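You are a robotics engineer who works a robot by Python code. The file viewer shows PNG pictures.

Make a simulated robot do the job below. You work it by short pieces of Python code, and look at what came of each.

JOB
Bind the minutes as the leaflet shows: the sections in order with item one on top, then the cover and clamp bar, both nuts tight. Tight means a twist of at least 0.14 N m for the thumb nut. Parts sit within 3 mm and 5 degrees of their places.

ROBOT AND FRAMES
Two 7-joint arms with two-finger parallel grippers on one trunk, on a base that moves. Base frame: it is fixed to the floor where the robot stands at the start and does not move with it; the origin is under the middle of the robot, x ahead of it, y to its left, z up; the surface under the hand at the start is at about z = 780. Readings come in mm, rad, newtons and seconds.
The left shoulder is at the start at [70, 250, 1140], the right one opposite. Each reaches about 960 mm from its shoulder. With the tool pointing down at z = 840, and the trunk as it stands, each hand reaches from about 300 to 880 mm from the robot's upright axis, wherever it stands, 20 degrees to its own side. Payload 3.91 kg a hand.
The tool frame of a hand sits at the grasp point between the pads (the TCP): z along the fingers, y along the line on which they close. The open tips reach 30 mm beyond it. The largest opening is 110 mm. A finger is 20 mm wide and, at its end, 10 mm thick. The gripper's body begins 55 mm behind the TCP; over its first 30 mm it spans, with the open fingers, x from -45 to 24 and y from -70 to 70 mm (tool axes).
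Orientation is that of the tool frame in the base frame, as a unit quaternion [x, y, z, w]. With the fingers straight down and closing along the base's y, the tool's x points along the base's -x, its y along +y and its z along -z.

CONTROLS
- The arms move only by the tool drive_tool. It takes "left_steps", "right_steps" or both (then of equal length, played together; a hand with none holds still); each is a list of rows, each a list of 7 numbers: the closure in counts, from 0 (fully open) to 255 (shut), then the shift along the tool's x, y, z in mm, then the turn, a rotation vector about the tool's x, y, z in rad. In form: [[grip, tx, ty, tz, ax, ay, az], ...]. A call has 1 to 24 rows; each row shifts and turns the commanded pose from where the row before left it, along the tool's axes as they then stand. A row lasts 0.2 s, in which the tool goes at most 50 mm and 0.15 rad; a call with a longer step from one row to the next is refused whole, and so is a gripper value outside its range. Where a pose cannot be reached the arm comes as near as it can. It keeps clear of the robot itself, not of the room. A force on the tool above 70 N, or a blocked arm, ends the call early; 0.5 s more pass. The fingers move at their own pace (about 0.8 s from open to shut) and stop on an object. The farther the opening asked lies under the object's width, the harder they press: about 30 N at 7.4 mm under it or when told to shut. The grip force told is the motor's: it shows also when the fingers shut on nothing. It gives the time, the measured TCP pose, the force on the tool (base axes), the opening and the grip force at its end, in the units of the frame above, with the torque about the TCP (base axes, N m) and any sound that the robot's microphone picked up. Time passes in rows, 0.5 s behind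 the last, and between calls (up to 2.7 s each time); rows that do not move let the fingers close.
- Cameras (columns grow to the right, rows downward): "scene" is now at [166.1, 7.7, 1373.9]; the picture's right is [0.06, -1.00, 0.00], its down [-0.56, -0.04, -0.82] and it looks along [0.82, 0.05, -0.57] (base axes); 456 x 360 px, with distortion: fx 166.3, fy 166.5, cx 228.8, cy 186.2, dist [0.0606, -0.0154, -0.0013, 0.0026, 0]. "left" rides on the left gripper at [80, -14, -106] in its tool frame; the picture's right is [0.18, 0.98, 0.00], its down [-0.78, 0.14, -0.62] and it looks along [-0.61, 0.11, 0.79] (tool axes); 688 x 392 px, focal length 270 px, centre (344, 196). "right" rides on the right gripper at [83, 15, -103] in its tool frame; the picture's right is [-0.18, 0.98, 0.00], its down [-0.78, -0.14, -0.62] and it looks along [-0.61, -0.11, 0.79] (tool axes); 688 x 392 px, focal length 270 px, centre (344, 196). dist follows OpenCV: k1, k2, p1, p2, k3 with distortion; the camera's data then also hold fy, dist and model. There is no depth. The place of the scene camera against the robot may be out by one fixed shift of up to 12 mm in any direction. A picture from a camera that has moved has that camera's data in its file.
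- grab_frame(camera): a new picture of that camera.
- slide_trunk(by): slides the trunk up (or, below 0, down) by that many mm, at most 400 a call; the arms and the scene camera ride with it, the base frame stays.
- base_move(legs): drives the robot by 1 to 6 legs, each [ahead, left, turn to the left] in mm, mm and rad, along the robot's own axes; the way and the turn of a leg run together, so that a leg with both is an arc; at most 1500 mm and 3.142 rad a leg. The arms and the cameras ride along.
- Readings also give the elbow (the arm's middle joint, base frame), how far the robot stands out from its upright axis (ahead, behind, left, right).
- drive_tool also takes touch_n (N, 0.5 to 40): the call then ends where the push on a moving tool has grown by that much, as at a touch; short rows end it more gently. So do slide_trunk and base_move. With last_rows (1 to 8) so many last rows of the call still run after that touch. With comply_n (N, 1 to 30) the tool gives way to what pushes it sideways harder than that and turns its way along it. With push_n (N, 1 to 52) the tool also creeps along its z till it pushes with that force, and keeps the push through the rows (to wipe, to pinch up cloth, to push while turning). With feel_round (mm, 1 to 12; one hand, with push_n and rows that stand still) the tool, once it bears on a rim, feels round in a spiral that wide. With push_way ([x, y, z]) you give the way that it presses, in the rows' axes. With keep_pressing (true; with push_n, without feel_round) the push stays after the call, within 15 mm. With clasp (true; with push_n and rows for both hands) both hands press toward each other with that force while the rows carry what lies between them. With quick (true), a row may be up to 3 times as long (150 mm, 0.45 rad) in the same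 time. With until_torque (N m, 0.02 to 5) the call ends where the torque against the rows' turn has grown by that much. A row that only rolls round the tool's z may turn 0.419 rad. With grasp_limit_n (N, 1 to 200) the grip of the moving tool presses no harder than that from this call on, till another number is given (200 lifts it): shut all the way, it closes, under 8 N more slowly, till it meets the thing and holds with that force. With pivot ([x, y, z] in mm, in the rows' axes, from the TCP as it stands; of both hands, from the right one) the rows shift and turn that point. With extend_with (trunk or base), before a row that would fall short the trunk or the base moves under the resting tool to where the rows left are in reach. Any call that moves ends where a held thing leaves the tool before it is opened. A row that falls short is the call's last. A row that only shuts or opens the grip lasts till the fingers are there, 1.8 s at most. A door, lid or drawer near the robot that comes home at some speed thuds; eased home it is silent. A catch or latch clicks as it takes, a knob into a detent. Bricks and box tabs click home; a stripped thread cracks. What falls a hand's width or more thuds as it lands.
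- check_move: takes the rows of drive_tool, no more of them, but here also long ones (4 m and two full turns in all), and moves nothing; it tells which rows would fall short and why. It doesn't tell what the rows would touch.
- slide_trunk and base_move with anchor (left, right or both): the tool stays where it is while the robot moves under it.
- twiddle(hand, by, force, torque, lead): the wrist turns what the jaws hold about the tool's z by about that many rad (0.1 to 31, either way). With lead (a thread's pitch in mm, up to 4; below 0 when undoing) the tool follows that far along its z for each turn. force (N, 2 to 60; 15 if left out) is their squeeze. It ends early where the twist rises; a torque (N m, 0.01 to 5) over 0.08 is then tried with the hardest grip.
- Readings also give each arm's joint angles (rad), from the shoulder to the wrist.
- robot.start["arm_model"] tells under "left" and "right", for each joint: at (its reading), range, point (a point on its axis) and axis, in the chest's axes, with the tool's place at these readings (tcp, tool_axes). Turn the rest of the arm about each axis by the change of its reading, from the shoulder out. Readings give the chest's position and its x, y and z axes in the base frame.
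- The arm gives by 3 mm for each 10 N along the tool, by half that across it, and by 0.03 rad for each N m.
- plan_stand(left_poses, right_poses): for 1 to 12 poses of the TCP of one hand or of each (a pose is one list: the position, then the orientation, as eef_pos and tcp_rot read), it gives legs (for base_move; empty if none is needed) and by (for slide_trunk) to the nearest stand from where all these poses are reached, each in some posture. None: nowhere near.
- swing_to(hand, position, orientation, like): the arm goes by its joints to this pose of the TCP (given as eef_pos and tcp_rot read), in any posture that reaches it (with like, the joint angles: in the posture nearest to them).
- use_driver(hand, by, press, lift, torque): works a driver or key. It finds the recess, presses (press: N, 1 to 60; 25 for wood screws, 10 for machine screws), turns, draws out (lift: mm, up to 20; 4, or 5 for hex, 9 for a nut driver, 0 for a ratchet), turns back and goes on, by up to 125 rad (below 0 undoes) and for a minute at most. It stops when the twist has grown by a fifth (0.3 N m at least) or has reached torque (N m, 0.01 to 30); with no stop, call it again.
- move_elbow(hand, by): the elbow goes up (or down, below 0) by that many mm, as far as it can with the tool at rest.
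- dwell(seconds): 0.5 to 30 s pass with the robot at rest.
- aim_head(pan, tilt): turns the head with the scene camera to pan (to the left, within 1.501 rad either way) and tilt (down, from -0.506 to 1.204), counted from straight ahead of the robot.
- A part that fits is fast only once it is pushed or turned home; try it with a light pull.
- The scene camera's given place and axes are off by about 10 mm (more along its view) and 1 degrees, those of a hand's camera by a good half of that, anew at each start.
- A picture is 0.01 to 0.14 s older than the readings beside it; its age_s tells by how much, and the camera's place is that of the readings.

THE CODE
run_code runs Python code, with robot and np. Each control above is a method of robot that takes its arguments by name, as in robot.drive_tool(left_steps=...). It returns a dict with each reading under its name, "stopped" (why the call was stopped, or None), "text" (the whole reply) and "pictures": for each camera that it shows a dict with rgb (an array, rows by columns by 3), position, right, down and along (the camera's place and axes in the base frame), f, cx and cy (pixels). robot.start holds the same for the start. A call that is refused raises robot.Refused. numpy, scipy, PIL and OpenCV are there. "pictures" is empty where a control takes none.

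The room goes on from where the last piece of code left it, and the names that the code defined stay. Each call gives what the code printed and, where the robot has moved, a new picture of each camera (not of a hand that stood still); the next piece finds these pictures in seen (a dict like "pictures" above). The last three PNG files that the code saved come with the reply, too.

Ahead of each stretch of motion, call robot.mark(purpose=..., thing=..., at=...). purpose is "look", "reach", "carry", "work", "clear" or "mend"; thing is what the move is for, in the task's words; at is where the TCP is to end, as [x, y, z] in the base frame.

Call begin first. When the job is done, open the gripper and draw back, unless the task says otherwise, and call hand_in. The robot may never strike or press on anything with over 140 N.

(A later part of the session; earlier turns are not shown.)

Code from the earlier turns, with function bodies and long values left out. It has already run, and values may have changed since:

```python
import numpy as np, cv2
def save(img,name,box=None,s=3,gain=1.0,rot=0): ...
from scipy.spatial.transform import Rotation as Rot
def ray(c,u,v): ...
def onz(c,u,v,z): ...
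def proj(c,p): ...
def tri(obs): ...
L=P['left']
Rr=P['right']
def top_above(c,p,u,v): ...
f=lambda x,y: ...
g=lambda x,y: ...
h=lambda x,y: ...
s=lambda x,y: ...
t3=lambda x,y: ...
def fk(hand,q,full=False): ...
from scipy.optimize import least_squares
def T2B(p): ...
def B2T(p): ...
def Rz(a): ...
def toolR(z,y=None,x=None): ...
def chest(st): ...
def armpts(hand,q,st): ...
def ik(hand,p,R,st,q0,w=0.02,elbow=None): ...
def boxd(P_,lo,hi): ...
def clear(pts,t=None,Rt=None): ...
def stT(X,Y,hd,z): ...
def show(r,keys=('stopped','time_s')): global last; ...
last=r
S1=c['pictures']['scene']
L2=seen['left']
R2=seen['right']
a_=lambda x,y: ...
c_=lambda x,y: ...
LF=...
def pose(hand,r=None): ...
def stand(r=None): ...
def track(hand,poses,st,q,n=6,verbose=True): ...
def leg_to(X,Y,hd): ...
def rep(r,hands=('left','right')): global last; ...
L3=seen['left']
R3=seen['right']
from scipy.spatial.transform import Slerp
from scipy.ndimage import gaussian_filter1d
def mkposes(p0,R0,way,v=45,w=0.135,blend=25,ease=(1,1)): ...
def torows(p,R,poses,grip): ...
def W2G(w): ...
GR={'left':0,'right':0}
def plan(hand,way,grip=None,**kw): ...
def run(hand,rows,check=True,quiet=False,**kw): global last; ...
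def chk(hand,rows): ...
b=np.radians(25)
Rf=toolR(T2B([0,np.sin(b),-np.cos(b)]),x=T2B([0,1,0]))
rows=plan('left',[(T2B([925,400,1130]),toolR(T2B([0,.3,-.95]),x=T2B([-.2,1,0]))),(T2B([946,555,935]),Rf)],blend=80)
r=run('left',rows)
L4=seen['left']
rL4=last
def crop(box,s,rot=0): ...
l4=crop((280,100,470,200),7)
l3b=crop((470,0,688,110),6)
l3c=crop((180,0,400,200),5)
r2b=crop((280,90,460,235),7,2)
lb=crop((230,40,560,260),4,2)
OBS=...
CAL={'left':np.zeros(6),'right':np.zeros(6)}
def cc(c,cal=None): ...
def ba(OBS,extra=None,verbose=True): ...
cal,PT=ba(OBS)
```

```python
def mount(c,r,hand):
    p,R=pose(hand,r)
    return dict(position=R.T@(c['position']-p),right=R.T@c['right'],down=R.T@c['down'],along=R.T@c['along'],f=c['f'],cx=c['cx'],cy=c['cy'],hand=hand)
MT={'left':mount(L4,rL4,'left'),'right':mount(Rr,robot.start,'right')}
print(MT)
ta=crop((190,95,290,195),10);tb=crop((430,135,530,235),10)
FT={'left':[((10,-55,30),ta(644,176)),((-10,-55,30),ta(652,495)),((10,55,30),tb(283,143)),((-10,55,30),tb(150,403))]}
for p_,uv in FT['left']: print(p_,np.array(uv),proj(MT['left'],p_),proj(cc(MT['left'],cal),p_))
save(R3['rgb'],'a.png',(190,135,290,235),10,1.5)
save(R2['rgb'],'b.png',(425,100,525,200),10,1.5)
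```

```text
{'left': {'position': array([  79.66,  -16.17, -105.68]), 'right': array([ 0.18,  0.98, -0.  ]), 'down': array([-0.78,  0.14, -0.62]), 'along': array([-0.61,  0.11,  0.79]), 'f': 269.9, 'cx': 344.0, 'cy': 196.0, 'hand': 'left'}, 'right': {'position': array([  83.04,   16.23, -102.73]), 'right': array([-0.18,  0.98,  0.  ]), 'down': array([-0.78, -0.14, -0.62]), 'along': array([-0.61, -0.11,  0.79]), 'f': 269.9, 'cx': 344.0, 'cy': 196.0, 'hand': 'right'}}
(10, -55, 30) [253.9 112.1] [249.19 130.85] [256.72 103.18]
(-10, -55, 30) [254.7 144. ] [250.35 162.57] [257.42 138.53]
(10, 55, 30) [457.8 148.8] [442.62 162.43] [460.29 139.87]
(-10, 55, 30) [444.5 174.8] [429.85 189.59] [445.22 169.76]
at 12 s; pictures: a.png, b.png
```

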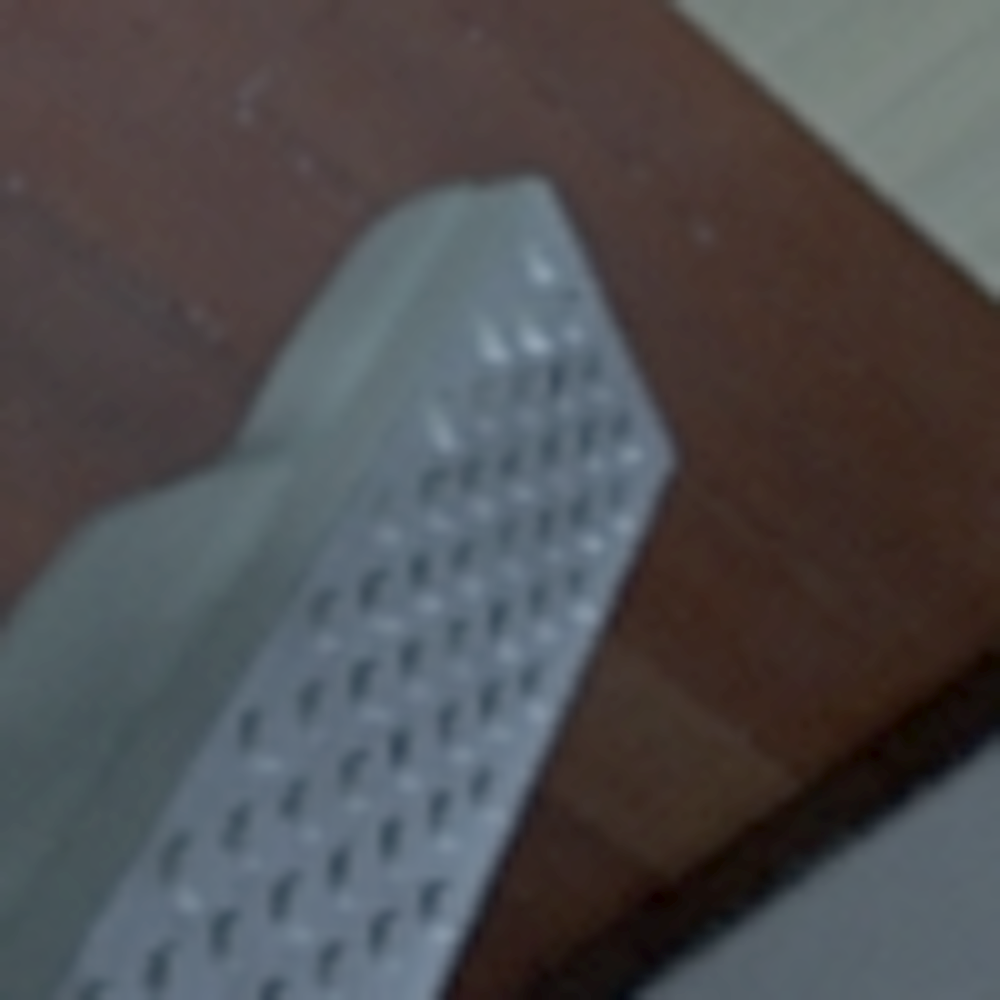

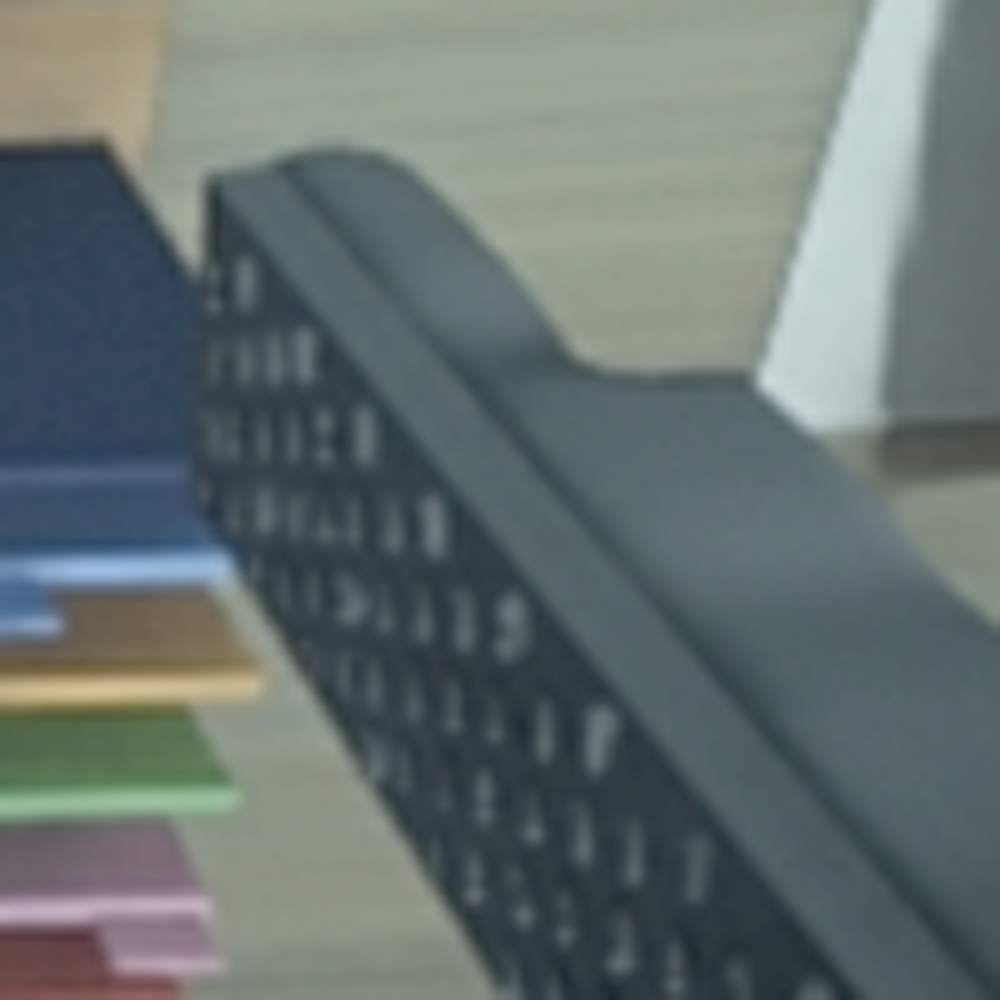

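```python
print(r['pictures'].keys())
if 'left' in r['pictures']: print(mount(r['pictures']['left'],r,'left')['position'])
print(mount(L,robot.start,'left')['position'])
c=robot.grab_frame(camera='left');print(c['text'],c['taken'],c['pictures']['left']['position'],L4['position'])
r2=robot.dwell(seconds=0.5);rep(r2,('left',))
c=robot.grab_frame(camera='left')['pictures']['left'];m=mount(c,r2,'left');print(m['position'],[np.round(m[k],4).tolist() for k in ('right','down','along')])
c=robot.grab_frame(camera='right')['pictures']['right'];m=mount(c,r2,'right');print(m['position'],[np.round(m[k],4).tolist() for k in ('right','down','along')])
print(r2['left_tcp_rot'],r['left_tcp_rot'])
```

```text
dict_keys([])
[  79.42  -14.1  -107.44]
taken  [ 983.   489.3 1065.6] [ 983.   489.3 1065.6]
t 12.4 stopped None stand [195.  81.] -29.0 1379.1
left pT [946.09 555.64 936.1 ] xT [0.002, 0.907, 0.42] zT [-0.001, 0.42, -0.907] F [ 0.98 -0.81  0.  ] M [ 0.   -0.02  0.01] w 110.3 gf 0.0
   q [ 1.11  1.35 -1.77  1.21  1.26 -1.12 -1.  ] elbow [ 650.  554. 1328.] {'leaf': 131, 'rack': 357, 'table': 184, 'back': 53, 'lwall': 118}
[  79.71  -16.18 -105.54] [[0.1787, 0.984, -0.0011], [-0.7754, 0.1401, -0.6158], [-0.6058, 0.1109, 0.7879]]
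[  83.81   15.39 -102.3 ] [[-0.1786, 0.9839, 0.0018], [-0.7765, -0.1398, -0.6144], [-0.6042, -0.111, 0.789]]
[0.724, 0.655, 0.159, -0.145] [0.724, 0.655, 0.159, -0.145]
at 12 s; pictures: scene
```

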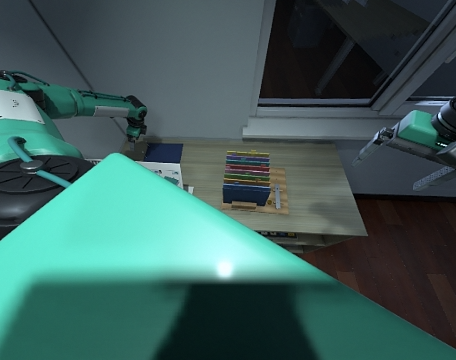

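```python
MT['left']['position']=np.array([79.7,-14.5,-106.2]);MT['right']['position']=np.array([83.3,15.4,-102.7])
ta=crop((190,135,290,235),10);tb=crop((425,100,525,200),10)
FT['right']=[((10,-55,30),ta(545,177)),((-10,-55,30),ta(680,462)),((10,55,30),tb(207,180)),((-10,55,30),tb(197,505))]
def extra(cal,pts):
    e=[]
    for hn in FT:
        m=cc(MT[hn],cal)
        for p_,uv in FT[hn]: e+=list((proj(m,p_)-uv)/1.2)
    e.append((pts['pFt'][2]-pts['pNt'][2])/.5)
    for k in ('bFL','bBR','bFR'): e.append((pts[k][2]-pts['bBL'][2])/1)
    return np.array(e)
CAL,PT=ba(OBS,extra)
for hn in FT:
    for p_,uv in FT[hn]: print(hn,p_,proj(cc(MT[hn]),p_)-uv)
c4=cc(L4)
for z in (782,785):
    a=onz(c4,*l4(930,347),z);b_=onz(c4,*l4(393,273),z);print(B2T(a),B2T(b_),np.linalg.norm(a-b_),B2T(top_above(c4,a,*l4(1066,383))),B2T(onz(c4,*l4(147,134),z)),B2T(onz(c4,*l4(1173,288),z)))
```

```text
left [-6.66  4.02  8.21] [-1.38 -0.09 -0.43] sd [0.51 0.75 0.89] [0.09 0.08 0.06]
right [-0.28 10.85  6.11] [ 0.36 -0.07  0.39] sd [0.45 0.56 0.81] [0.11 0.07 0.08]
bBL [1052.52  582.14  781.85] [0.7, 0.4, 0.1, 0.4]
bFL [901.75 578.31 782.03] [0.6, 0.1]
bBR [1058.76  369.36  781.89] [0.6, 0.3]
bFR [908.24 364.15 781.76] [0.1, 0.1]
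pFf [1018.02  567.86  783.6 ] [0.4, 0.2, 0.2]
pFt [1017.75  568.17  835.11] [0.4, 0.3, 0.2, 0.7, 0.2]
pNt [937.29 565.91 834.76] [0.1, 0.2, 2.4]
lfTR [ 712.19  262.67 1042.76] [0.2, 0.2]
lfBR [561.68 266.95 780.98] [0.7, 0.5, 0.3, 0.5]
lfBL [569.84 685.95 783.03] [0.0, 0.0]
trFR [ 615.42 -232.93  777.94] [0.2, 0.3]
trBR [ 890.42 -247.24  784.07] [0.2, 0.2]
trFL [632.44 106.82 781.15] [0.1, 0.1]
nut2 [ 741.96 -142.67  798.9 ] [0.2, 0.2, 0.1]
nut1 [ 671.79 -141.11  797.33] [0.2, 0.3]
bh2 [ 744.89 -184.67  804.06] [0.2, 0.3, 0.2]
bh1 [ 667.25 -181.36  801.32] [0.0, 0.0]
k1 [ 863.44 -195.49  788.69] [0.1, 0.1]
k2 [ 813.45 -192.51  788.52] [0.2, 0.1]
tFR [ 526.91 -578.08  771.43] [1.0, 0.5, 0.7]
left (10, -55, 30) [ 0.08 -1.73]
left (-10, -55, 30) [0.17 1.2 ]
left (10, 55, 30) [ 0.47 -2.26]
left (-10, 55, 30) [-1.27  1.07]
right (10, -55, 30) [-0.23 -0.53]
right (-10, -55, 30) [-0.28  0.03]
right (10, 55, 30) [ 0.31 -0.88]
right (-10, 55, 30) [-0.27  0.81]
[1018.4  567.8  782. ] [938.51 565.31 782.  ] 79.9307549365701 [1018.42  568.04  833.9 ] [901.65 578.39 782.  ] [1052.55  582.13  782.  ]
[1017.38  567.9   785.  ] [938.36 565.44 785.  ] 79.06216601893026 [1017.4   568.14  836.33] [901.91 578.37 785.  ] [1051.16  582.07  785.  ]
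at 12 s; pictures: none, as the robot has not moved
```

```python
def way_rel(hand,d):  # shift in table axes
    p,R=pose(hand);return (p+T2B(d),R)
yawB=np.radians(1.8)
Rf=Rz(yawB)@toolR(T2B([0,np.sin(b),-np.cos(b)]),x=T2B([0,1,0]))
pg=T2B([978.5,561,819.5])
rows=plan('left',[(pg+[0,0,45],Rf),(pg,Rf)],v=32)
rows.append([W2G(74),0,0,0,0,0,0])
chk('left',rows)
robot.mark(purpose='reach',thing='binder back with the posts',at=pg.round().tolist())
r=run('left',rows)
rGrip=r;L5=robot.grab_frame(camera='left')['pictures']['left'];L5['hand']='left'
if not r['stopped'] and 78<r['left_grip_width']<92:
    robot.mark(purpose='carry',thing='binder back with the posts',at=T2B([600,-490,822]).round().tolist())
    r=run('left',plan('left',[way_rel('left',[0,0,14])],v=5),touch_n=8)
```

```text
6 rows: every row is in reach
t 14.3 stopped None stand [195.  81.] -29.0 1379.1
left pT [976.9  562.21 820.7 ] xT [-0.025, 0.905, 0.426] zT [-0.01, 0.425, -0.905] F [-1.72  0.13  1.  ] M [-0.21 -0.16 -0.18] w 84.5 gf 29.7
   q [ 0.88  1.02 -1.72  0.65  1.45 -0.94 -1.18] elbow [ 690.  470. 1235.] {'leaf': 78, 'rack': 333, 'table': 69, 'back': 22, 'lwall': 121}
["left joints allow a turn about the tool's z of: [1.745, -4.189]"]
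t 15.6 stopped None stand [195.  81.] -29.0 1380.4
left pT [979.42 561.05 834.1 ] xT [-0.023, 0.902, 0.432] zT [-0.012, 0.432, -0.902] F [ 0.25 -0.48 -2.4 ] M [0.2  0.01 0.02] w 84.4 gf 29.1
   q [ 0.91  1.05 -1.72  0.71  1.41 -0.97 -1.15] elbow [ 692.  476. 1245.] {'leaf': 89, 'rack': 336, 'table': 82, 'back': 19, 'lwall': 123}
["left joints allow a turn about the tool's z of: [1.745, -4.189]"]
at 16 s; pictures: scene, left
```

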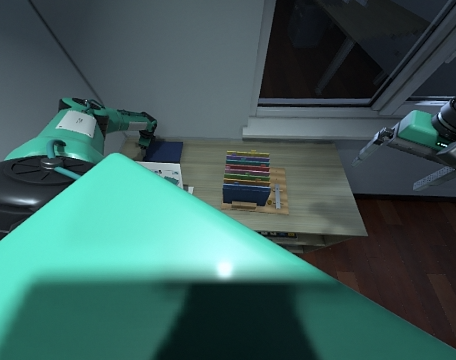

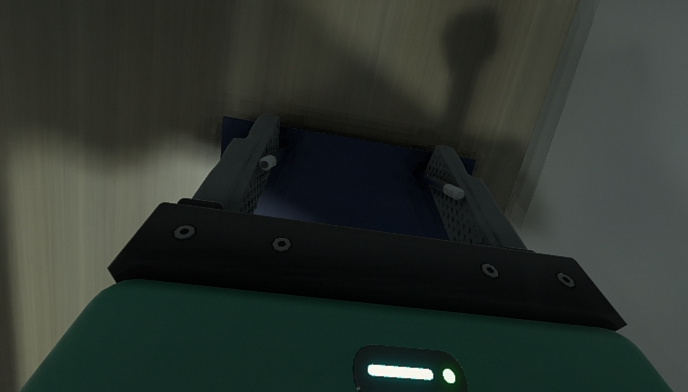

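```python
L6=seen['left'];L6['hand']='left';rL6=last
A=np.vstack([L5['rgb'][105:235,205:495],L6['rgb'][105:235,205:495]])
save(A,'a.png',None,5,2.4)
save(L6['rgb'],'b.png',(405,155,485,215),14,2.2)
# table edge from the calibrated cameras
for c,pts in ((Rr,[(14,119),(340,92),(688,63)]),(R2,[(123,77),(300,63),(500,47)]),(R3,[(245,123),(320,36),(340,213)]),(L2,[(497,78),(330,14)])):
    print([B2T(onz(cc(c),u,v,779)).round().tolist() for u,v in pts])
save(R3['rgb'],'c.png',(230,0,530,240),4,1.3)
```

```text
[[523.0, -568.0, 779.0], [527.0, -107.0, 779.0], [529.0, 329.0, 779.0]]
[[526.0, -572.0, 779.0], [532.0, -193.0, 779.0], [538.0, 211.0, 779.0]]
[[528.0, -574.0, 779.0], [512.0, -318.0, 779.0], [884.0, -585.0, 779.0]]
[[534.0, 734.0, 779.0], [522.0, 314.0, 779.0]]
at 16 s; pictures: a.png, b.png, c.png
```

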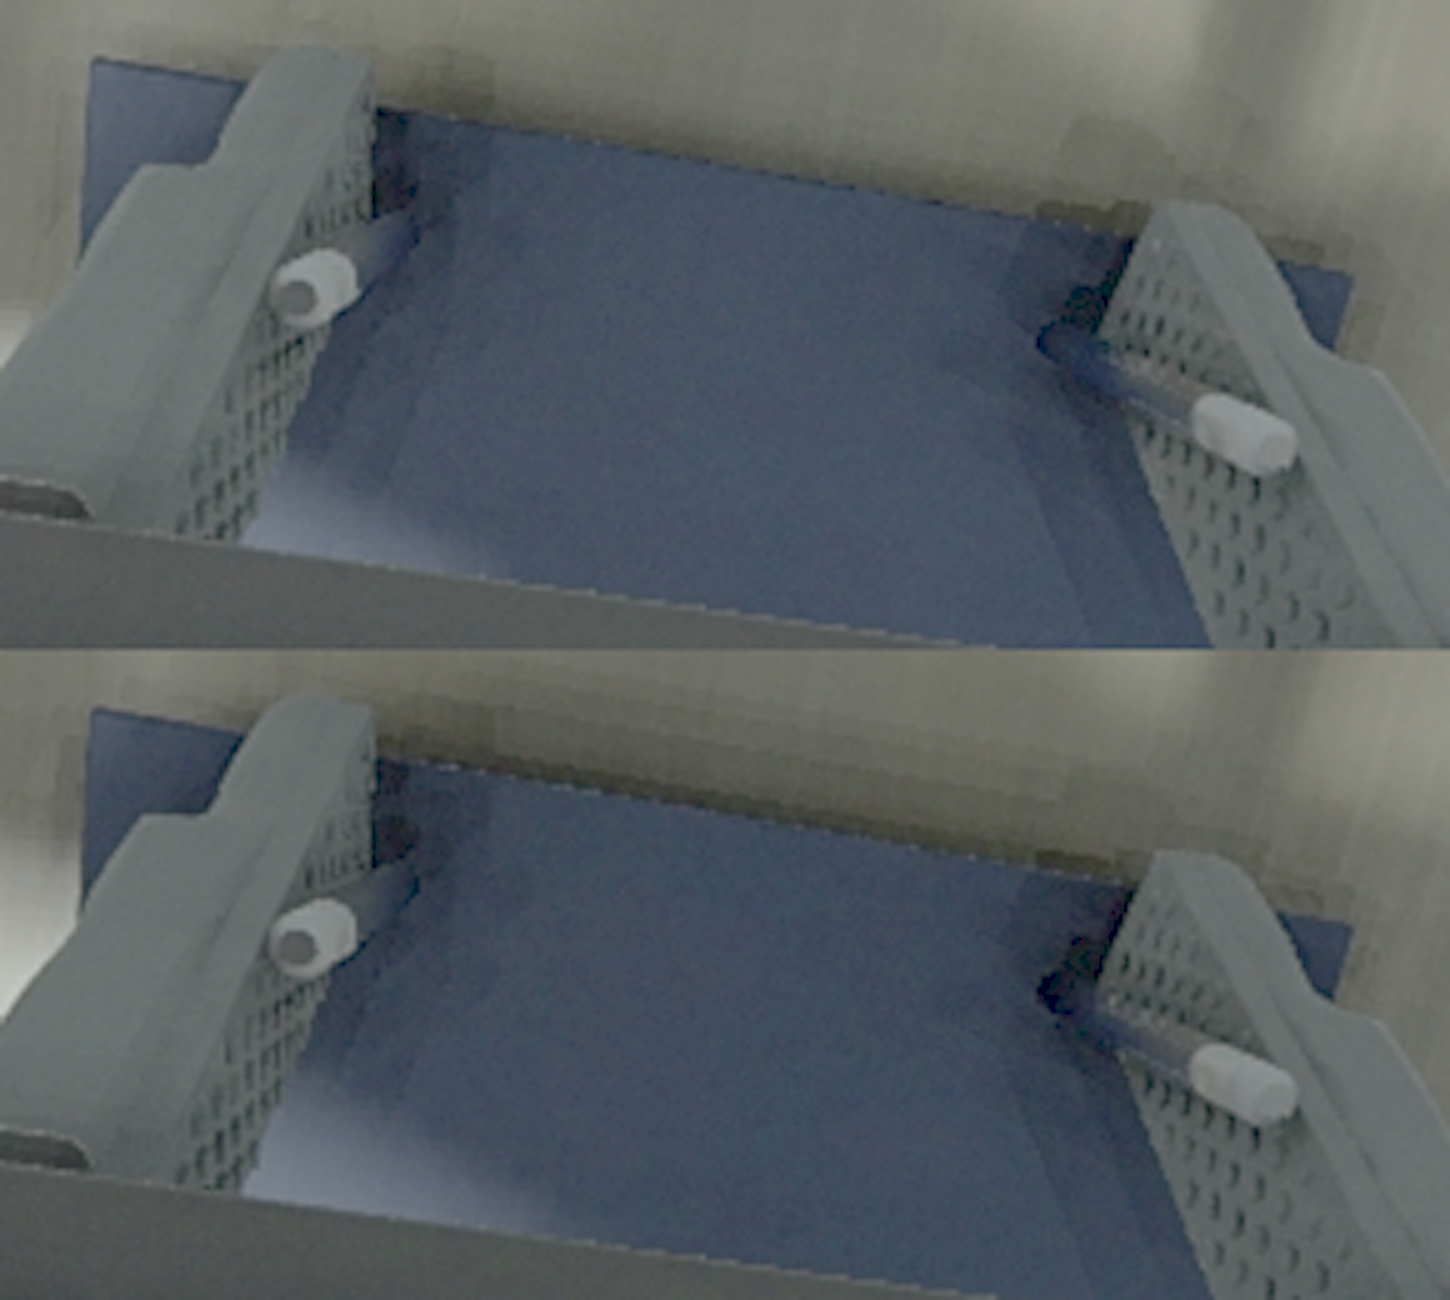

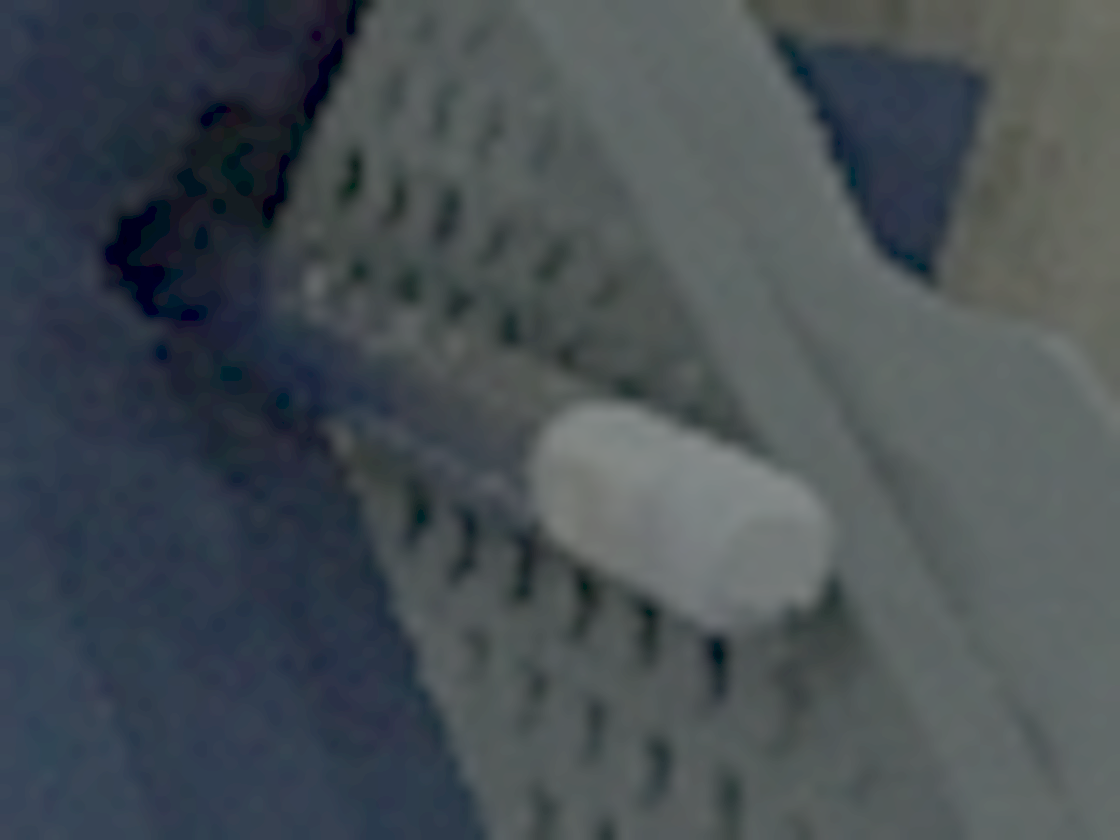

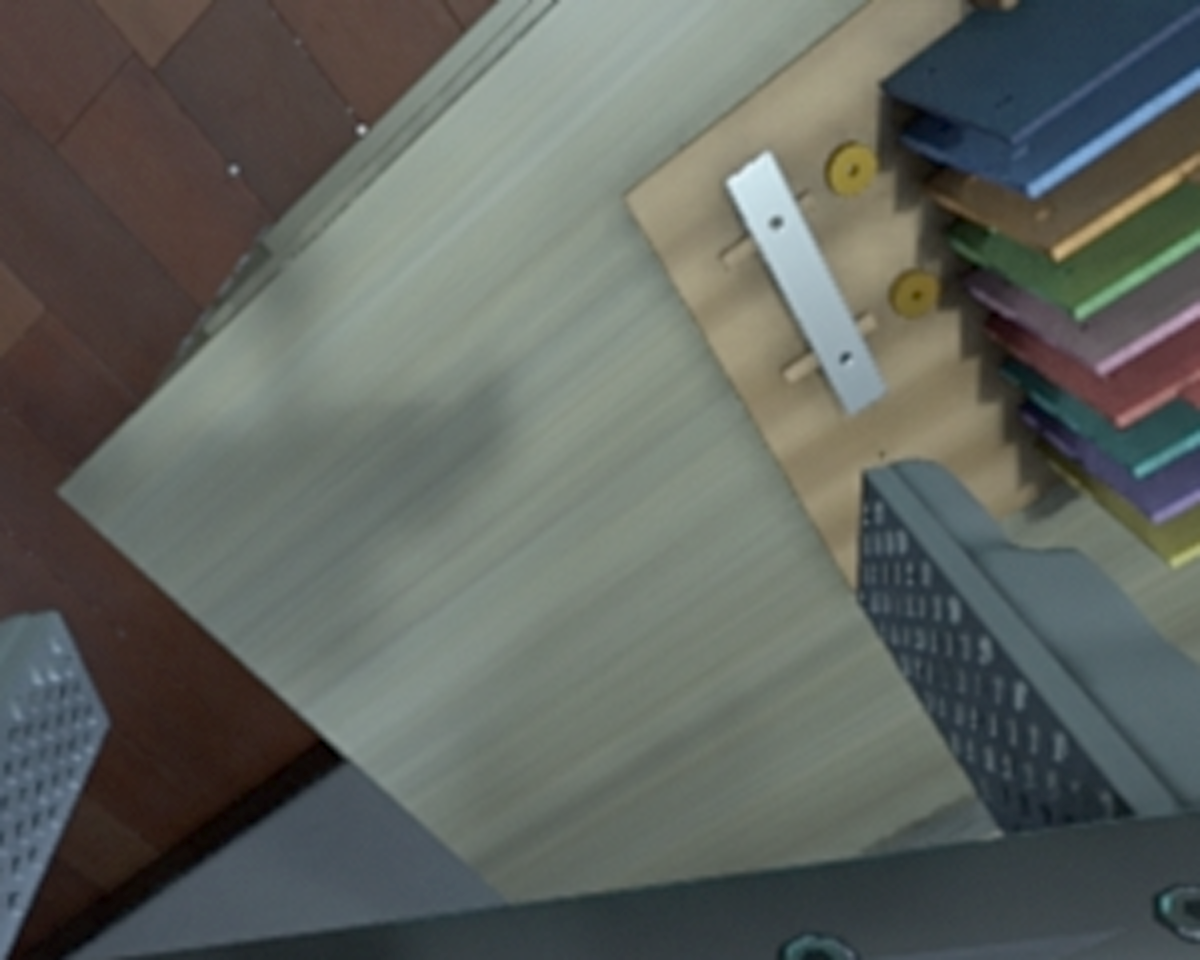

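```python
print('legs',B2T(onz(cc(R3),82,26,0)),B2T(onz(cc(R3),12,160,0)))
print('sill',B2T(tri([(cc(L3),*l3c(848,692)),(cc(R3),597,154)])[0]))
for z in (1450,1480,1510): print('chest edge',Rz(0).T@onz(S1,240,228,z),onz(S1,117,156,z))
LF=LF+[15,0,0]
Rpick=toolR([0,0,-1],x=T2B([0,-1,0]));Rplace=toolR(T2B([1,0,0]),x=T2B([0,-1,0]))
def Rpitch(deg): return toolR(T2B([np.sin(np.radians(deg)),0,-np.cos(np.radians(deg))]),x=T2B([0,-1,0]))
Rset=Rz(np.pi-yawB)@Rf
g_=np.radians(32);Robs=toolR(T2B([0,np.sin(g_),-np.cos(g_)]),x=T2B([0,1,0]))
qL=np.array(last['left_joint angles']);qR=np.array(last['right_joint angles'])
print('carry')
q1=track('left',[(T2B([965,500,960]),Rf),(T2B([860,200,1050]),Rz(1.2)@Rf),(T2B([700,-155,1050]),Rz(np.pi-.25)@Rf)],stand(),qL)
for s_ in [(60,-350,-15,1200),(80,-400,-10,1200),(60,-400,-20,1180)]:
    st=stT(*s_);print(s_)
    track('left',[(T2B([607,-457,820]),Rset),(T2B([700,-300,1020]),Rpick),(T2B([875,-65,990]),Rpick),(T2B([875,-65,935]),Rpick),(T2B([875,-300,1020]),Rpick),(T2B([620,-400,950]),Rpitch(50)),(T2B([527,-430,850]),Rplace),(T2B([527,-430,800]),Rplace),(T2B([480,-430,800]),Rplace),(T2B([500,-300,950]),Rpitch(50)),(T2B([655,-55,1000]),Rpick),(T2B([655,-55,935]),Rpick)],st,q1)
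    print(' right');track('right',[(T2B([607,-650,1000]),Robs),(T2B([607,-545,890]),Robs)],st,qR)
```

```text
0.  ] [ 141.15  114.16 1510.  ]
carry
   [965. 500. 960.] err 0 [ 1.15  1.27 -1.71  1.22  1.24 -1.26 -0.93] reach 655 elbow [ 672.  535. 1323.] {'leaf': 137, 'rack': 319, 'table': 208, 'back': 33, 'lwall': 139}
   [ 860.  200. 1050.] err 0 [ 1.26  1.06 -1.55  1.53  1.69 -1.67  0.63] reach 584 elbow [ 724.  462. 1317.] {'leaf': 156, 'rack': 131, 'table': 298, 'back': 89, 'lwall': 212}
   [ 700. -155. 1050.] err 0 [ 0.96  0.55 -1.22  1.82  1.14 -1.26  3.  ] reach 505 elbow [ 731.  292. 1188.] {'leaf': 76, 'rack': 126, 'table': 298, 'back': 278, 'lwall': 382}
(60, -350, -15, 1200)
   [ 607. -457.  820.] err 0 [ 0.91  0.54 -1.26  1.75  1.1  -1.18  2.93] reach 525 elbow [518. -17. 989.] {'leaf': 245, 'rack': 17, 'table': 68, 'back': 393, 'lwall': 692}
   [ 700. -300. 1020.] err 0 [ 1.31  0.71 -1.2   1.72  1.41 -1.8   2.79] reach 534 elbow [ 557.   32. 1129.] {'leaf': 224, 'rack': 117, 'table': 278, 'back': 300, 'lwall': 643}
   [875. -65. 990.] err 0 [ 1.34  0.84 -1.2   1.07  1.34 -1.67  2.03] reach 682 elbow [ 535.   79. 1146.] {'leaf': 199, 'rack': 77, 'table': 249, 'back': 125, 'lwall': 595}
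   [875. -65. 935.] err 0 [ 1.27  0.83 -1.22  1.05  1.33 -1.59  2.02] reach 686 elbow [ 533.   77. 1124.] {'leaf': 190, 'rack': 22, 'table': 194, 'back': 125, 'lwall': 598}
   [ 875. -300. 1020.] err 0 [ 1.43  0.45 -1.23  0.96  1.31 -1.73  2.3 ] reach 701 elbow [ 590.  -69. 1158.] {'leaf': 305, 'rack': 138, 'table': 279, 'back': 125, 'lwall': 744}
   [ 620. -400.  950.] err 0 [ 0.87  0.46 -1.22  2.12  0.11 -1.88  3.  ] reach 411 elbow [514. -46. 971.] {'leaf': 269, 'rack': 37, 'table': 121, 'back': 453, 'lwall': 720}
   [ 527. -430.  850.] err 0 [ 0.18  0.26 -1.17  1.89 -1.28 -1.47  3.  ] reach 485 elbow [295. -63. 818.] {'leaf': 353, 'rack': 249, 'table': 33, 'back': 593, 'lwall': 738}
   [ 527. -430.  800.] err 16 [-0.16  0.04 -0.78  1.79 -1.57 -1.03  3.  ] reach 512 elbow [ 148. -112.  803.] {'leaf': 488, 'rack': 300, 'table': 29, 'back': 593, 'lwall': 786}
   [ 480. -430.  800.] err 19 [-0.17  0.1  -0.92  1.83 -1.57 -1.18  3.  ] reach 500 elbow [150. -88. 805.] {'leaf': 471, 'rack': 326, 'table': 76, 'back': 640, 'lwall': 763}
   [ 500. -300.  950.] err 10 [-0.01  0.13 -0.62  2.51 -0.58 -1.79  2.17] reach 277 elbow [218. -91. 802.] {'leaf': 423, 'rack': 197, 'table': 175, 'back': 573, 'lwall': 765}
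   [ 655.  -55. 1000.] err 0 [ 1.1  -0.4   1.05  1.95 -1.26 -2.01  0.46] reach 465 elbow [ 487. -349. 1039.] {'leaf': 277, 'rack': 87, 'table': 190, 'back': 345, 'lwall': 744}
   [655. -55. 935.] err 0 [ 0.95 -0.4   1.06  1.93 -1.1  -1.96  0.54] reach 471 elbow [ 461. -342.  993.] {'leaf': 275, 'rack': 22, 'table': 150, 'back': 345, 'lwall': 744}
 right
   [ 607. -650. 1000.] err 0 [ 1.06  0.65 -0.93  1.62 -1.49  1.59 -0.98] reach 560 elbow [ 289. -907. 1053.] {'leaf': 880, 'rack': 505, 'table': 273, 'back': 393, 'lwall': 1283}
   [ 607. -545.  890.] err 0 [ 0.93  0.5  -1.05  1.61 -1.68  1.4  -0.91] reach 562 elbow [ 307. -855.  995.] {'leaf': 768, 'rack': 375, 'table': 135, 'back': 393, 'lwall': 1244}
(80, -400, -10, 1200)
   [ 607. -457.  820.] err 0 [ 0.9   0.56 -1.28  1.81  1.12 -1.19  2.88] reach 507 elbow [503. -21. 988.] {'leaf': 255, 'rack': 25, 'table': 68, 'back': 393, 'lwall': 696}
   [ 700. -300. 1020.] err 0 [ 1.32  0.71 -1.21  1.76  1.42 -1.8   2.74] reach 522 elbow [ 541.   25. 1130.] {'leaf': 238, 'rack': 124, 'table': 279, 'back': 300, 'lwall': 650}
   [875. -65. 990.] err 0 [ 1.36  0.8  -1.22  1.05  1.35 -1.67  1.96] reach 687 elbow [ 526.   55. 1148.] {'leaf': 217, 'rack': 77, 'table': 249, 'back': 125, 'lwall': 619}
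   [875. -65. 935.] err 0 [ 1.29  0.79 -1.23  1.03  1.33 -1.58  1.95] reach 691 elbow [ 524.   52. 1125.] {'leaf': 209, 'rack': 22, 'table': 194, 'back': 125, 'lwall': 622}
   [ 875. -300. 1020.] err 0 [ 1.43  0.44 -1.24  1.01  1.32 -1.73  2.28] reach 693 elbow [ 584.  -77. 1157.] {'leaf': 313, 'rack': 137, 'table': 279, 'back': 125, 'lwall': 752}
   [ 620. -400.  950.] err 0 [ 0.88  0.5  -1.27  2.2   0.13 -1.85  3.  ] reach 387 elbow [505. -43. 977.] {'leaf': 271, 'rack': 47, 'table': 127, 'back': 453, 'lwall': 718}
   [ 527. -430.  850.] err 0 [ 0.11  0.32 -1.17  1.96 -1.31 -1.39  3.  ] reach 462 elbow [266. -68. 819.] {'leaf': 375, 'rack': 270, 'table': 33, 'back': 593, 'lwall': 742}
   [ 527. -430.  800.] err 17 [-0.23  0.09 -0.78  1.87 -1.57 -0.95  3.  ] reach 490 elbow [ 124. -128.  808.] {'leaf': 516, 'rack': 300, 'table': 29, 'back': 593, 'lwall': 803}
   [ 480. -430.  800.] err 22 [-0.23  0.17 -0.93  1.92 -1.57 -1.12  3.  ] reach 476 elbow [ 128. -100.  811.] {'leaf': 495, 'rack': 326, 'table': 76, 'back': 640, 'lwall': 774}
   [ 500. -300.  950.] err 36 [ 0.07  0.3  -0.71  2.51 -0.45 -1.82  2.32] reach 277 elbow [256. -67. 817.] {'leaf': 381, 'rack': 197, 'table': 175, 'back': 573, 'lwall': 741}
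   [ 655.  -55. 1000.] err 0 [ 0.59  1.04 -0.33  1.93  1.25 -2.01  2.27] reach 472 elbow [ 385.  149. 1039.] {'leaf': 229, 'rack': 87, 'table': 220, 'back': 345, 'lwall': 526}
   [655. -55. 935.] err 0 [ 0.47  1.04 -0.36  1.91  1.17 -1.87  2.24] reach 478 elbow [ 365.  151. 1022.] {'leaf': 224, 'rack': 22, 'table': 194, 'back': 345, 'lwall': 523}
 right
   [ 607. -650. 1000.] err 0 [ 1.    0.75 -0.91  1.81 -1.5   1.52 -0.82] reach 508 elbow [ 323. -960. 1049.] {'leaf': 880, 'rack': 505, 'table': 273, 'back': 393, 'lwall': 1332}
   [ 607. -545.  890.] err 0 [ 0.89  0.56 -1.05  1.77 -1.73  1.35 -0.75] reach 520 elbow [ 346. -901.  989.] {'leaf': 768, 'rack': 375, 'table': 135, 'back': 393, 'lwall': 1244}
(60, -400, -20, 1180)
   [ 607. -457.  820.] err 0 [ 0.87  0.78 -1.2   1.92  1.15 -1.16  2.95] reach 474 elbow [524. -16. 995.] {'leaf': 243, 'rack': 15, 'table': 68, 'back': 393, 'lwall': 690}
   [ 700. -300. 1020.] err 0 [ 1.28  0.95 -1.12  1.84  1.47 -1.82  2.76] reach 499 elbow [ 548.   26. 1120.] {'leaf': 231, 'rack': 112, 'table': 270, 'back': 300, 'lwall': 649}
   [875. -65. 990.] err 0 [ 1.31  1.05 -1.13  1.13  1.36 -1.71  1.96] reach 672 elbow [ 528.   57. 1134.] {'leaf': 212, 'rack': 77, 'table': 249, 'back': 125, 'lwall': 618}
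   [875. -65. 935.] err 0 [ 1.23  1.04 -1.15  1.12  1.36 -1.61  1.96] reach 674 elbow [ 525.   56. 1116.] {'leaf': 205, 'rack': 22, 'table': 194, 'back': 125, 'lwall': 618}
   [ 875. -300. 1020.] err 0 [ 1.4   0.69 -1.17  1.14  1.33 -1.78  2.31] reach 670 elbow [ 595.  -69. 1136.] {'leaf': 297, 'rack': 116, 'table': 279, 'back': 125, 'lwall': 744}
   [ 620. -400.  950.] err 0 [ 0.8   0.68 -1.1   2.3   0.16 -1.91  3.  ] reach 352 elbow [521. -49. 964.] {'leaf': 268, 'rack': 29, 'table': 114, 'back': 453, 'lwall': 723}
   [ 527. -430.  850.] err 0 [ 0.14  0.45 -1.13  2.07 -1.25 -1.55  3.  ] reach 427 elbow [325. -61. 817.] {'leaf': 333, 'rack': 225, 'table': 33, 'back': 593, 'lwall': 736}
   [ 527. -430.  800.] err 10 [-0.3   0.11 -0.63  1.97 -1.57 -0.98  3.  ] reach 461 elbow [ 131. -124.  794.] {'leaf': 507, 'rack': 300, 'table': 29, 'back': 593, 'lwall': 798}
   [ 480. -430.  800.] err 15 [-0.29  0.2  -0.8   2.01 -1.57 -1.17  3.  ] reach 448 elbow [145. -92. 798.] {'leaf': 477, 'rack': 326, 'table': 76, 'back': 640, 'lwall': 767}
   [ 500. -300.  950.] err 75 [ 0.16  0.48 -0.68  2.51 -0.36 -1.97  2.53] reach 277 elbow [345. -52. 828.] {'leaf': 315, 'rack': 194, 'table': 107, 'back': 573, 'lwall': 727}
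   [ 655.  -55. 1000.] err 0 [ 0.16  1.18  0.15  1.97  1.32 -2.01  2.26] reach 460 elbow [ 383.  146. 1038.] {'leaf': 231, 'rack': 87, 'table': 220, 'back': 345, 'lwall': 529}
   [655. -55. 935.] err 0 [ 0.03  1.12  0.15  1.96  1.21 -1.9   2.22] reach 463 elbow [ 363.  143. 1012.] {'leaf': 226, 'rack': 22, 'table': 194, 'back': 345, 'lwall': 532}
 right
   [ 607. -650. 1000.] err 0 [ 1.13  0.45 -0.97  1.58 -1.53  1.61 -0.9 ] reach 571 elbow [ 305. -925. 1035.] {'leaf': 880, 'rack': 505, 'table': 273, 'back': 393, 'lwall': 1333}
   [ 607. -545.  890.] err 0 [ 0.99  0.3  -1.1   1.55 -1.72  1.43 -0.85] reach 578 elbow [ 319. -867.  978.] {'leaf': 768, 'rack': 375, 'table': 135, 'back': 393, 'lwall': 1244}
at 16 s; pictures: none, as the robot has not moved
```

```python
print('legs',B2T(onz(cc(R3),82,26,0)),B2T(onz(cc(R3),12,160,0)))
print('sill',B2T(tri([(cc(L3),*l3c(848,692)),(cc(R3),597,154)])[0]))
for z in (1450,1500): print('chest edge',onz(S1,240,228,z),onz(S1,117,156,z))
def Rpitch(deg): return toolR(T2B([np.sin(np.radians(deg)),0,-np.cos(np.radians(deg))]),x=T2B([0,1,0]))
Rpick=Rpitch(0);Rplace=Rpitch(90)
for s_ in [(80,-480,-10,1230),(50,-480,-20,1230),(100,-450,0,1230)]:
    st=stT(*s_);print(s_)
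    track('left',[(T2B([607,-457,820]),Rset),(T2B([700,-300,1020]),Rz(-1.6)@Rset),(T2B([875,-65,990]),Rpick),(T2B([875,-65,935]),Rpick),(T2B([875,-300,1020]),Rpick),(T2B([620,-400,950]),Rpitch(50)),(T2B([527,-430,850]),Rplace),(T2B([480,-430,800]),Rplace),(T2B([540,-330,950]),Rpitch(50)),(T2B([655,-55,1000]),Rpick)],st,q1)
```

```text
legs [ -148.52 -1191.64     0.  ] [ -154.02 -2236.14     0.  ]
sill [1046.54    0.4   873.95]
chest edge [ 157.81   53.44 1450.  ] [ 157.27  183.51 1450.  ]
chest edge [ 144.16   48.96 1500.  ] [ 143.84  125.72 1500.  ]
(80, -480, -10, 1230)
   [ 607. -457.  820.] err 0 [ 0.82  0.73 -1.27  1.86  1.16 -1.1   2.76] reach 493 elbow [ 468.  -35. 1026.] {'leaf': 292, 'rack': 57, 'table': 68, 'back': 393, 'lwall': 709}
   [ 700. -300. 1020.] err 0 [ 1.26  0.76 -1.21  1.51  1.69 -1.98  0.93] reach 589 elbow [ 527.  -36. 1148.] {'leaf': 300, 'rack': 141, 'table': 268, 'back': 244, 'lwall': 710}
   [875. -65. 990.] err 0 [ 1.35  0.87 -1.27  0.94  1.38 -1.59 -1.35] reach 705 elbow [ 510.   -2. 1177.] {'leaf': 263, 'rack': 77, 'table': 249, 'back': 125, 'lwall': 677}
   [875. -65. 935.] err 0 [ 1.27  0.85 -1.28  0.9   1.38 -1.5  -1.36] reach 711 elbow [ 510.   -9. 1155.] {'leaf': 254, 'rack': 22, 'table': 194, 'back': 125, 'lwall': 683}
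   [ 875. -300. 1020.] err 0 [ 1.4   0.59 -1.29  1.08  1.36 -1.67 -0.94] reach 682 elbow [ 565.  -99. 1179.] {'leaf': 346, 'rack': 161, 'table': 279, 'back': 125, 'lwall': 774}
   [ 620. -400.  950.] err 0 [ 1.03  0.77 -1.51  2.29  0.2  -1.66  0.06] reach 356 elbow [ 497.  -30. 1077.] {'leaf': 289, 'rack': 105, 'table': 148, 'back': 453, 'lwall': 705}
   [ 527. -430.  850.] err 0 [ 0.76  0.53 -1.97  2.01 -0.91 -1.96  0.31] reach 446 elbow [ 465. -103.  970.] {'leaf': 339, 'rack': 86, 'table': 33, 'back': 545, 'lwall': 778}
   [ 480. -430.  800.] err 0 [ 0.65  0.47 -2.02  1.91 -0.98 -2.01  0.36] reach 478 elbow [ 436. -118.  937.] {'leaf': 355, 'rack': 113, 'table': 76, 'back': 573, 'lwall': 793}
   [ 540. -330.  950.] err 10 [ 0.68  0.95 -1.31  2.51  0.01 -1.69 -0.04] reach 277 elbow [ 409.   35. 1041.] {'leaf': 278, 'rack': 158, 'table': 159, 'back': 533, 'lwall': 639}
   [ 655.  -55. 1000.] err 0 [ 0.85  1.4  -0.88  1.84  1.46 -1.59 -1.  ] reach 499 elbow [ 333.  129. 1187.] {'leaf': 221, 'rack': 87, 'table': 259, 'back': 345, 'lwall': 546}
(50, -480, -20, 1230)
   [ 607. -457.  820.] err 0 [ 0.76  0.95 -1.21  1.9   1.2  -1.01  2.78] reach 480 elbow [ 479.  -35. 1056.] {'leaf': 296, 'rack': 62, 'table': 68, 'back': 393, 'lwall': 709}
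   [ 700. -300. 1020.] err 0 [ 1.19  0.99 -1.12  1.55  1.71 -1.98  0.91] reach 578 elbow [ 523.  -39. 1152.] {'leaf': 305, 'rack': 146, 'table': 268, 'back': 244, 'lwall': 713}
   [875. -65. 990.] err 0 [ 1.26  1.08 -1.17  0.96  1.38 -1.59 -1.38] reach 702 elbow [ 508.  -13. 1176.] {'leaf': 268, 'rack': 77, 'table': 249, 'back': 125, 'lwall': 687}
   [875. -65. 935.] err 0 [ 1.18  1.06 -1.18  0.92  1.39 -1.49 -1.39] reach 708 elbow [ 509.  -19. 1157.] {'leaf': 260, 'rack': 22, 'table': 194, 'back': 125, 'lwall': 693}
   [ 875. -300. 1020.] err 0 [ 1.33  0.82 -1.19  1.13  1.34 -1.69 -0.95] reach 671 elbow [ 564. -102. 1172.] {'leaf': 347, 'rack': 156, 'table': 279, 'back': 125, 'lwall': 776}
   [ 620. -400.  950.] err 0 [ 0.91  0.99 -1.39  2.34  0.19 -1.63  0.08] reach 339 elbow [ 494.  -30. 1090.] {'leaf': 294, 'rack': 116, 'table': 148, 'back': 453, 'lwall': 705}
   [ 527. -430.  850.] err 0 [ 0.64  0.7  -1.81  2.05 -0.95 -1.95  0.31] reach 434 elbow [ 463. -104.  973.] {'leaf': 340, 'rack': 88, 'table': 33, 'back': 546, 'lwall': 778}
   [ 480. -430.  800.] err 0 [ 0.54  0.63 -1.86  1.94 -1.03 -2.01  0.37] reach 468 elbow [ 437. -120.  940.] {'leaf': 358, 'rack': 112, 'table': 76, 'back': 572, 'lwall': 795}
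   [ 540. -330.  950.] err 25 [ 0.34  1.1  -0.96  2.51 -0.01 -1.62 -0.04] reach 277 elbow [ 397.   32. 1050.] {'leaf': 291, 'rack': 173, 'table': 159, 'back': 533, 'lwall': 642}
   [ 655.  -55. 1000.] err 0 [ 0.42  1.73 -0.66  1.84  1.65 -1.31 -1.05] reach 500 elbow [ 335.  107. 1283.] {'leaf': 221, 'rack': 87, 'table': 259, 'back': 345, 'lwall': 568}
(100, -450, 0, 1230)
   [ 607. -457.  820.] err 0 [ 0.88  0.46 -1.34  1.74  1.12 -1.17  2.74] reach 526 elbow [ 460.  -37. 1003.] {'leaf': 291, 'rack': 55, 'table': 68, 'back': 393, 'lwall': 711}
   [ 700. -300. 1020.] err 0 [ 1.32  0.47 -1.28  1.39  1.68 -1.98  0.94] reach 617 elbow [ 529.  -34. 1148.] {'leaf': 297, 'rack': 142, 'table': 268, 'back': 244, 'lwall': 708}
   [875. -65. 990.] err 0 [ 1.41  0.59 -1.36  0.86  1.39 -1.58 -1.32] reach 716 elbow [ 512.    9. 1181.] {'leaf': 258, 'rack': 77, 'table': 249, 'back': 125, 'lwall': 665}
   [875. -65. 935.] err 0 [ 1.34  0.57 -1.37  0.82  1.38 -1.5  -1.34] reach 722 elbow [ 512.    2. 1156.] {'leaf': 248, 'rack': 22, 'table': 194, 'back': 125, 'lwall': 673}
   [ 875. -300. 1020.] err 0 [ 1.45  0.28 -1.37  0.91  1.38 -1.63 -0.96] reach 709 elbow [ 561. -105. 1190.] {'leaf': 357, 'rack': 161, 'table': 279, 'back': 125, 'lwall': 780}
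   [ 620. -400.  950.] err 0 [ 1.15  0.48 -1.64  2.17  0.25 -1.67  0.09] reach 396 elbow [ 505.  -31. 1082.] {'leaf': 287, 'rack': 103, 'table': 148, 'back': 453, 'lwall': 705}
   [ 527. -430.  850.] err 0 [ 0.91  0.25 -2.14  1.92 -0.75 -2.    0.36] reach 475 elbow [ 477. -114.  984.] {'leaf': 347, 'rack': 76, 'table': 33, 'back': 533, 'lwall': 789}
   [ 480. -430.  800.] err 0 [ 0.75  0.24 -2.15  1.83 -0.88 -2.01  0.37] reach 503 elbow [ 435. -118.  938.] {'leaf': 356, 'rack': 115, 'table': 76, 'back': 575, 'lwall': 793}
   [ 540. -330.  950.] err 0 [ 1.07  0.67 -1.7   2.44  0.13 -1.75  0.12] reach 302 elbow [ 458.   35. 1074.] {'leaf': 260, 'rack': 132, 'table': 159, 'back': 533, 'lwall': 640}
   [ 655.  -55. 1000.] err 0 [ 1.36  1.15 -1.41  1.82  1.48 -1.56 -0.9 ] reach 504 elbow [ 352.  158. 1196.] {'leaf': 221, 'rack': 87, 'table': 259, 'back': 345, 'lwall': 516}
at 16 s; pictures: none, as the robot has not moved
```

```python
WS=(70,-390,-10,1200)
def rel_now(p,R,ws=WS):
    """pose that, after riding to stand ws, ends at (p,R)"""
    a=stand();w=stT(*ws);Q=Rz(a[2]-w[2])
    return np.array([a[0],a[1],a[3]])+Q@(np.array(p)-np.array([w[0],w[1],w[3]])),Q@R
def sim(hand,poses,every=3):
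    q=np.array(last[hand+'_joint angles']);st=stand();worst={}
    for i,(p,R) in enumerate(poses):
        q,e,pts=ik(hand,p,R,st,q,w=0.05);c=clear(pts,p,R)
        for k in c: worst[k]=min(worst.get(k,1e9),c[k])
        if i%every==every-1 or i==len(poses)-1: print('  ',i,B2T(p).round(),'e%.0f'%e,q,B2T(pts[3]).round())
    print('  worst',worst)
def pad(rows,n,front=False):
    z=[[ (rows[0] if front else rows[-1])[0],0,0,0,0,0,0]]*(n-len(rows))
    return z+rows if front else rows+z
def run2(rl,rr,**kw):
    global last
    n=max(len(rl),len(rr));rl=pad(rl,n);rr=pad(rr,n)
    for i in range(0,n,24):
        r=robot.drive_tool(left_steps=rl[i:i+24],right_steps=rr[i:i+24],**kw);last=r
        GR['left']=rl[i:i+24][-1][0];GR['right']=rr[i:i+24][-1][0]
        if r['stopped']: break
    rep(r);return r
P1,R1=rel_now(T2B([607,-457,915]),Rset)
p,R=pose('left')
posesL=mkposes(p,R,[(T2B([965,535,950]),Rz(.1)@Rf),(T2B([850,260,1095]),Rz(1.3)@Rf),(P1,R1)],v=48,w=.145,blend=70)
print(len(posesL));sim('left',posesL)
rowsL=torows(p,R,posesL,GR['left'])
P2,R2_=rel_now(T2B([607,-680,1010]),Robs)
p,R=pose('right');posesR=mkposes(p,R,[(P2,R2_)],v=30,w=.11);print(len(posesR));sim('right',posesR,5)
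rowsR=torows(p,R,posesR,0)
print(robot.check_move(left_steps=rowsL[:24],right_steps=pad(rowsR,len(rowsL))[:24])['text'])
```

```text
23
   2 [963. 528. 942.] e0 [ 1.1   1.25 -1.7   1.1   1.31 -1.24 -0.9 ] [ 674.  530. 1314.]
   5 [ 923.  434. 1003.] e0 [ 1.2   1.27 -1.65  1.34  1.39 -1.54 -0.38] [ 675.  534. 1332.]
   8 [ 883.  339. 1054.] e0 [ 1.26  1.25 -1.58  1.5   1.57 -1.7   0.18] [ 683.  526. 1338.]
   11 [ 841.  239. 1093.] e0 [ 1.3   1.21 -1.53  1.65  1.77 -1.69  0.78] [ 696.  510. 1340.]
   14 [ 794.  122. 1095.] e0 [ 1.29  1.09 -1.51  1.77  1.84 -1.49  1.39] [ 719.  474. 1327.]
   17 [ 747.    5. 1095.] e0 [ 1.28  0.93 -1.51  1.87  1.75 -1.25  2.03] [ 746.  417. 1311.]
   20 [ 700. -112. 1095.] e0 [ 1.29  0.7  -1.53  1.89  1.49 -1.1   2.74] [ 768.  327. 1295.]
   22 [ 681. -157. 1095.] e0 [ 1.21  0.58 -1.43  1.87  1.33 -1.17  3.  ] [ 764.  285. 1263.]
  worst {'leaf': 91, 'rack': 171, 'table': 104, 'back': 21, 'lwall': 128}
15
   4 [ 564. -310. 1252.] e0 [ 1.24  0.7  -0.99  1.94 -1.51  1.89 -1.48] [ 286. -533. 1288.]
   9 [ 588. -342. 1218.] e0 [ 1.12  0.76 -0.94  1.82 -1.47  1.72 -1.17] [ 255. -536. 1262.]
   14 [ 609. -368. 1190.] e0 [ 1.03  0.8  -0.89  1.75 -1.45  1.56 -0.91] [ 230. -536. 1242.]
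  worst {'leaf': 585, 'rack': 371, 'table': 433, 'back': 409, 'lwall': 846}
every row is in reach
at 16 s; pictures: scene
```

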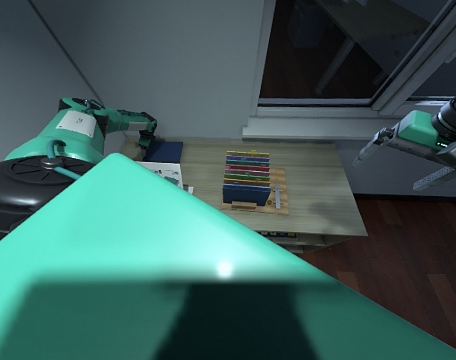

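```python
robot.mark(purpose='carry',thing='binder back with the posts',at=T2B([607,-457,820]).round().tolist())
r=run2(rowsL,rowsR)
```

```text
t 21.3 stopped None stand [195.  81.] -29.0 1381.3
left pT [ 681.59 -158.27 1099.3 ] xT [-0.293, -0.855, 0.427] zT [-0.134, -0.405, -0.904] F [ 0.17 -0.69 -2.  ] M [-0.2   0.09  0.02] w 84.4 gf 30.2
   q [ 1.23  0.59 -1.44  1.89  1.32 -1.16  3.02] elbow [ 761.  287. 1270.] {'leaf': 163, 'rack': 175, 'table': 347, 'back': 244, 'lwall': 385}
right pT [ 608.07 -369.93 1191.6 ] xT [0.273, 0.802, 0.532] zT [0.173, 0.503, -0.847] F [-0.42  1.16 -0.2 ] M [ 0.02  0.01 -0.04] w 109.9 gf 0.0
   q [ 1.18  0.86 -1.1   1.76 -1.35  1.43 -0.93] elbow [ 217. -553. 1282.] {'leaf': 658, 'rack': 373, 'table': 434, 'back': 410, 'lwall': 846}
["left joints allow a turn about the tool's z of: [5.934, 0.0]", "right joints allow a turn about the tool's z of: [4.014, -2.094]"]
at 21 s; pictures: scene, right, left
```

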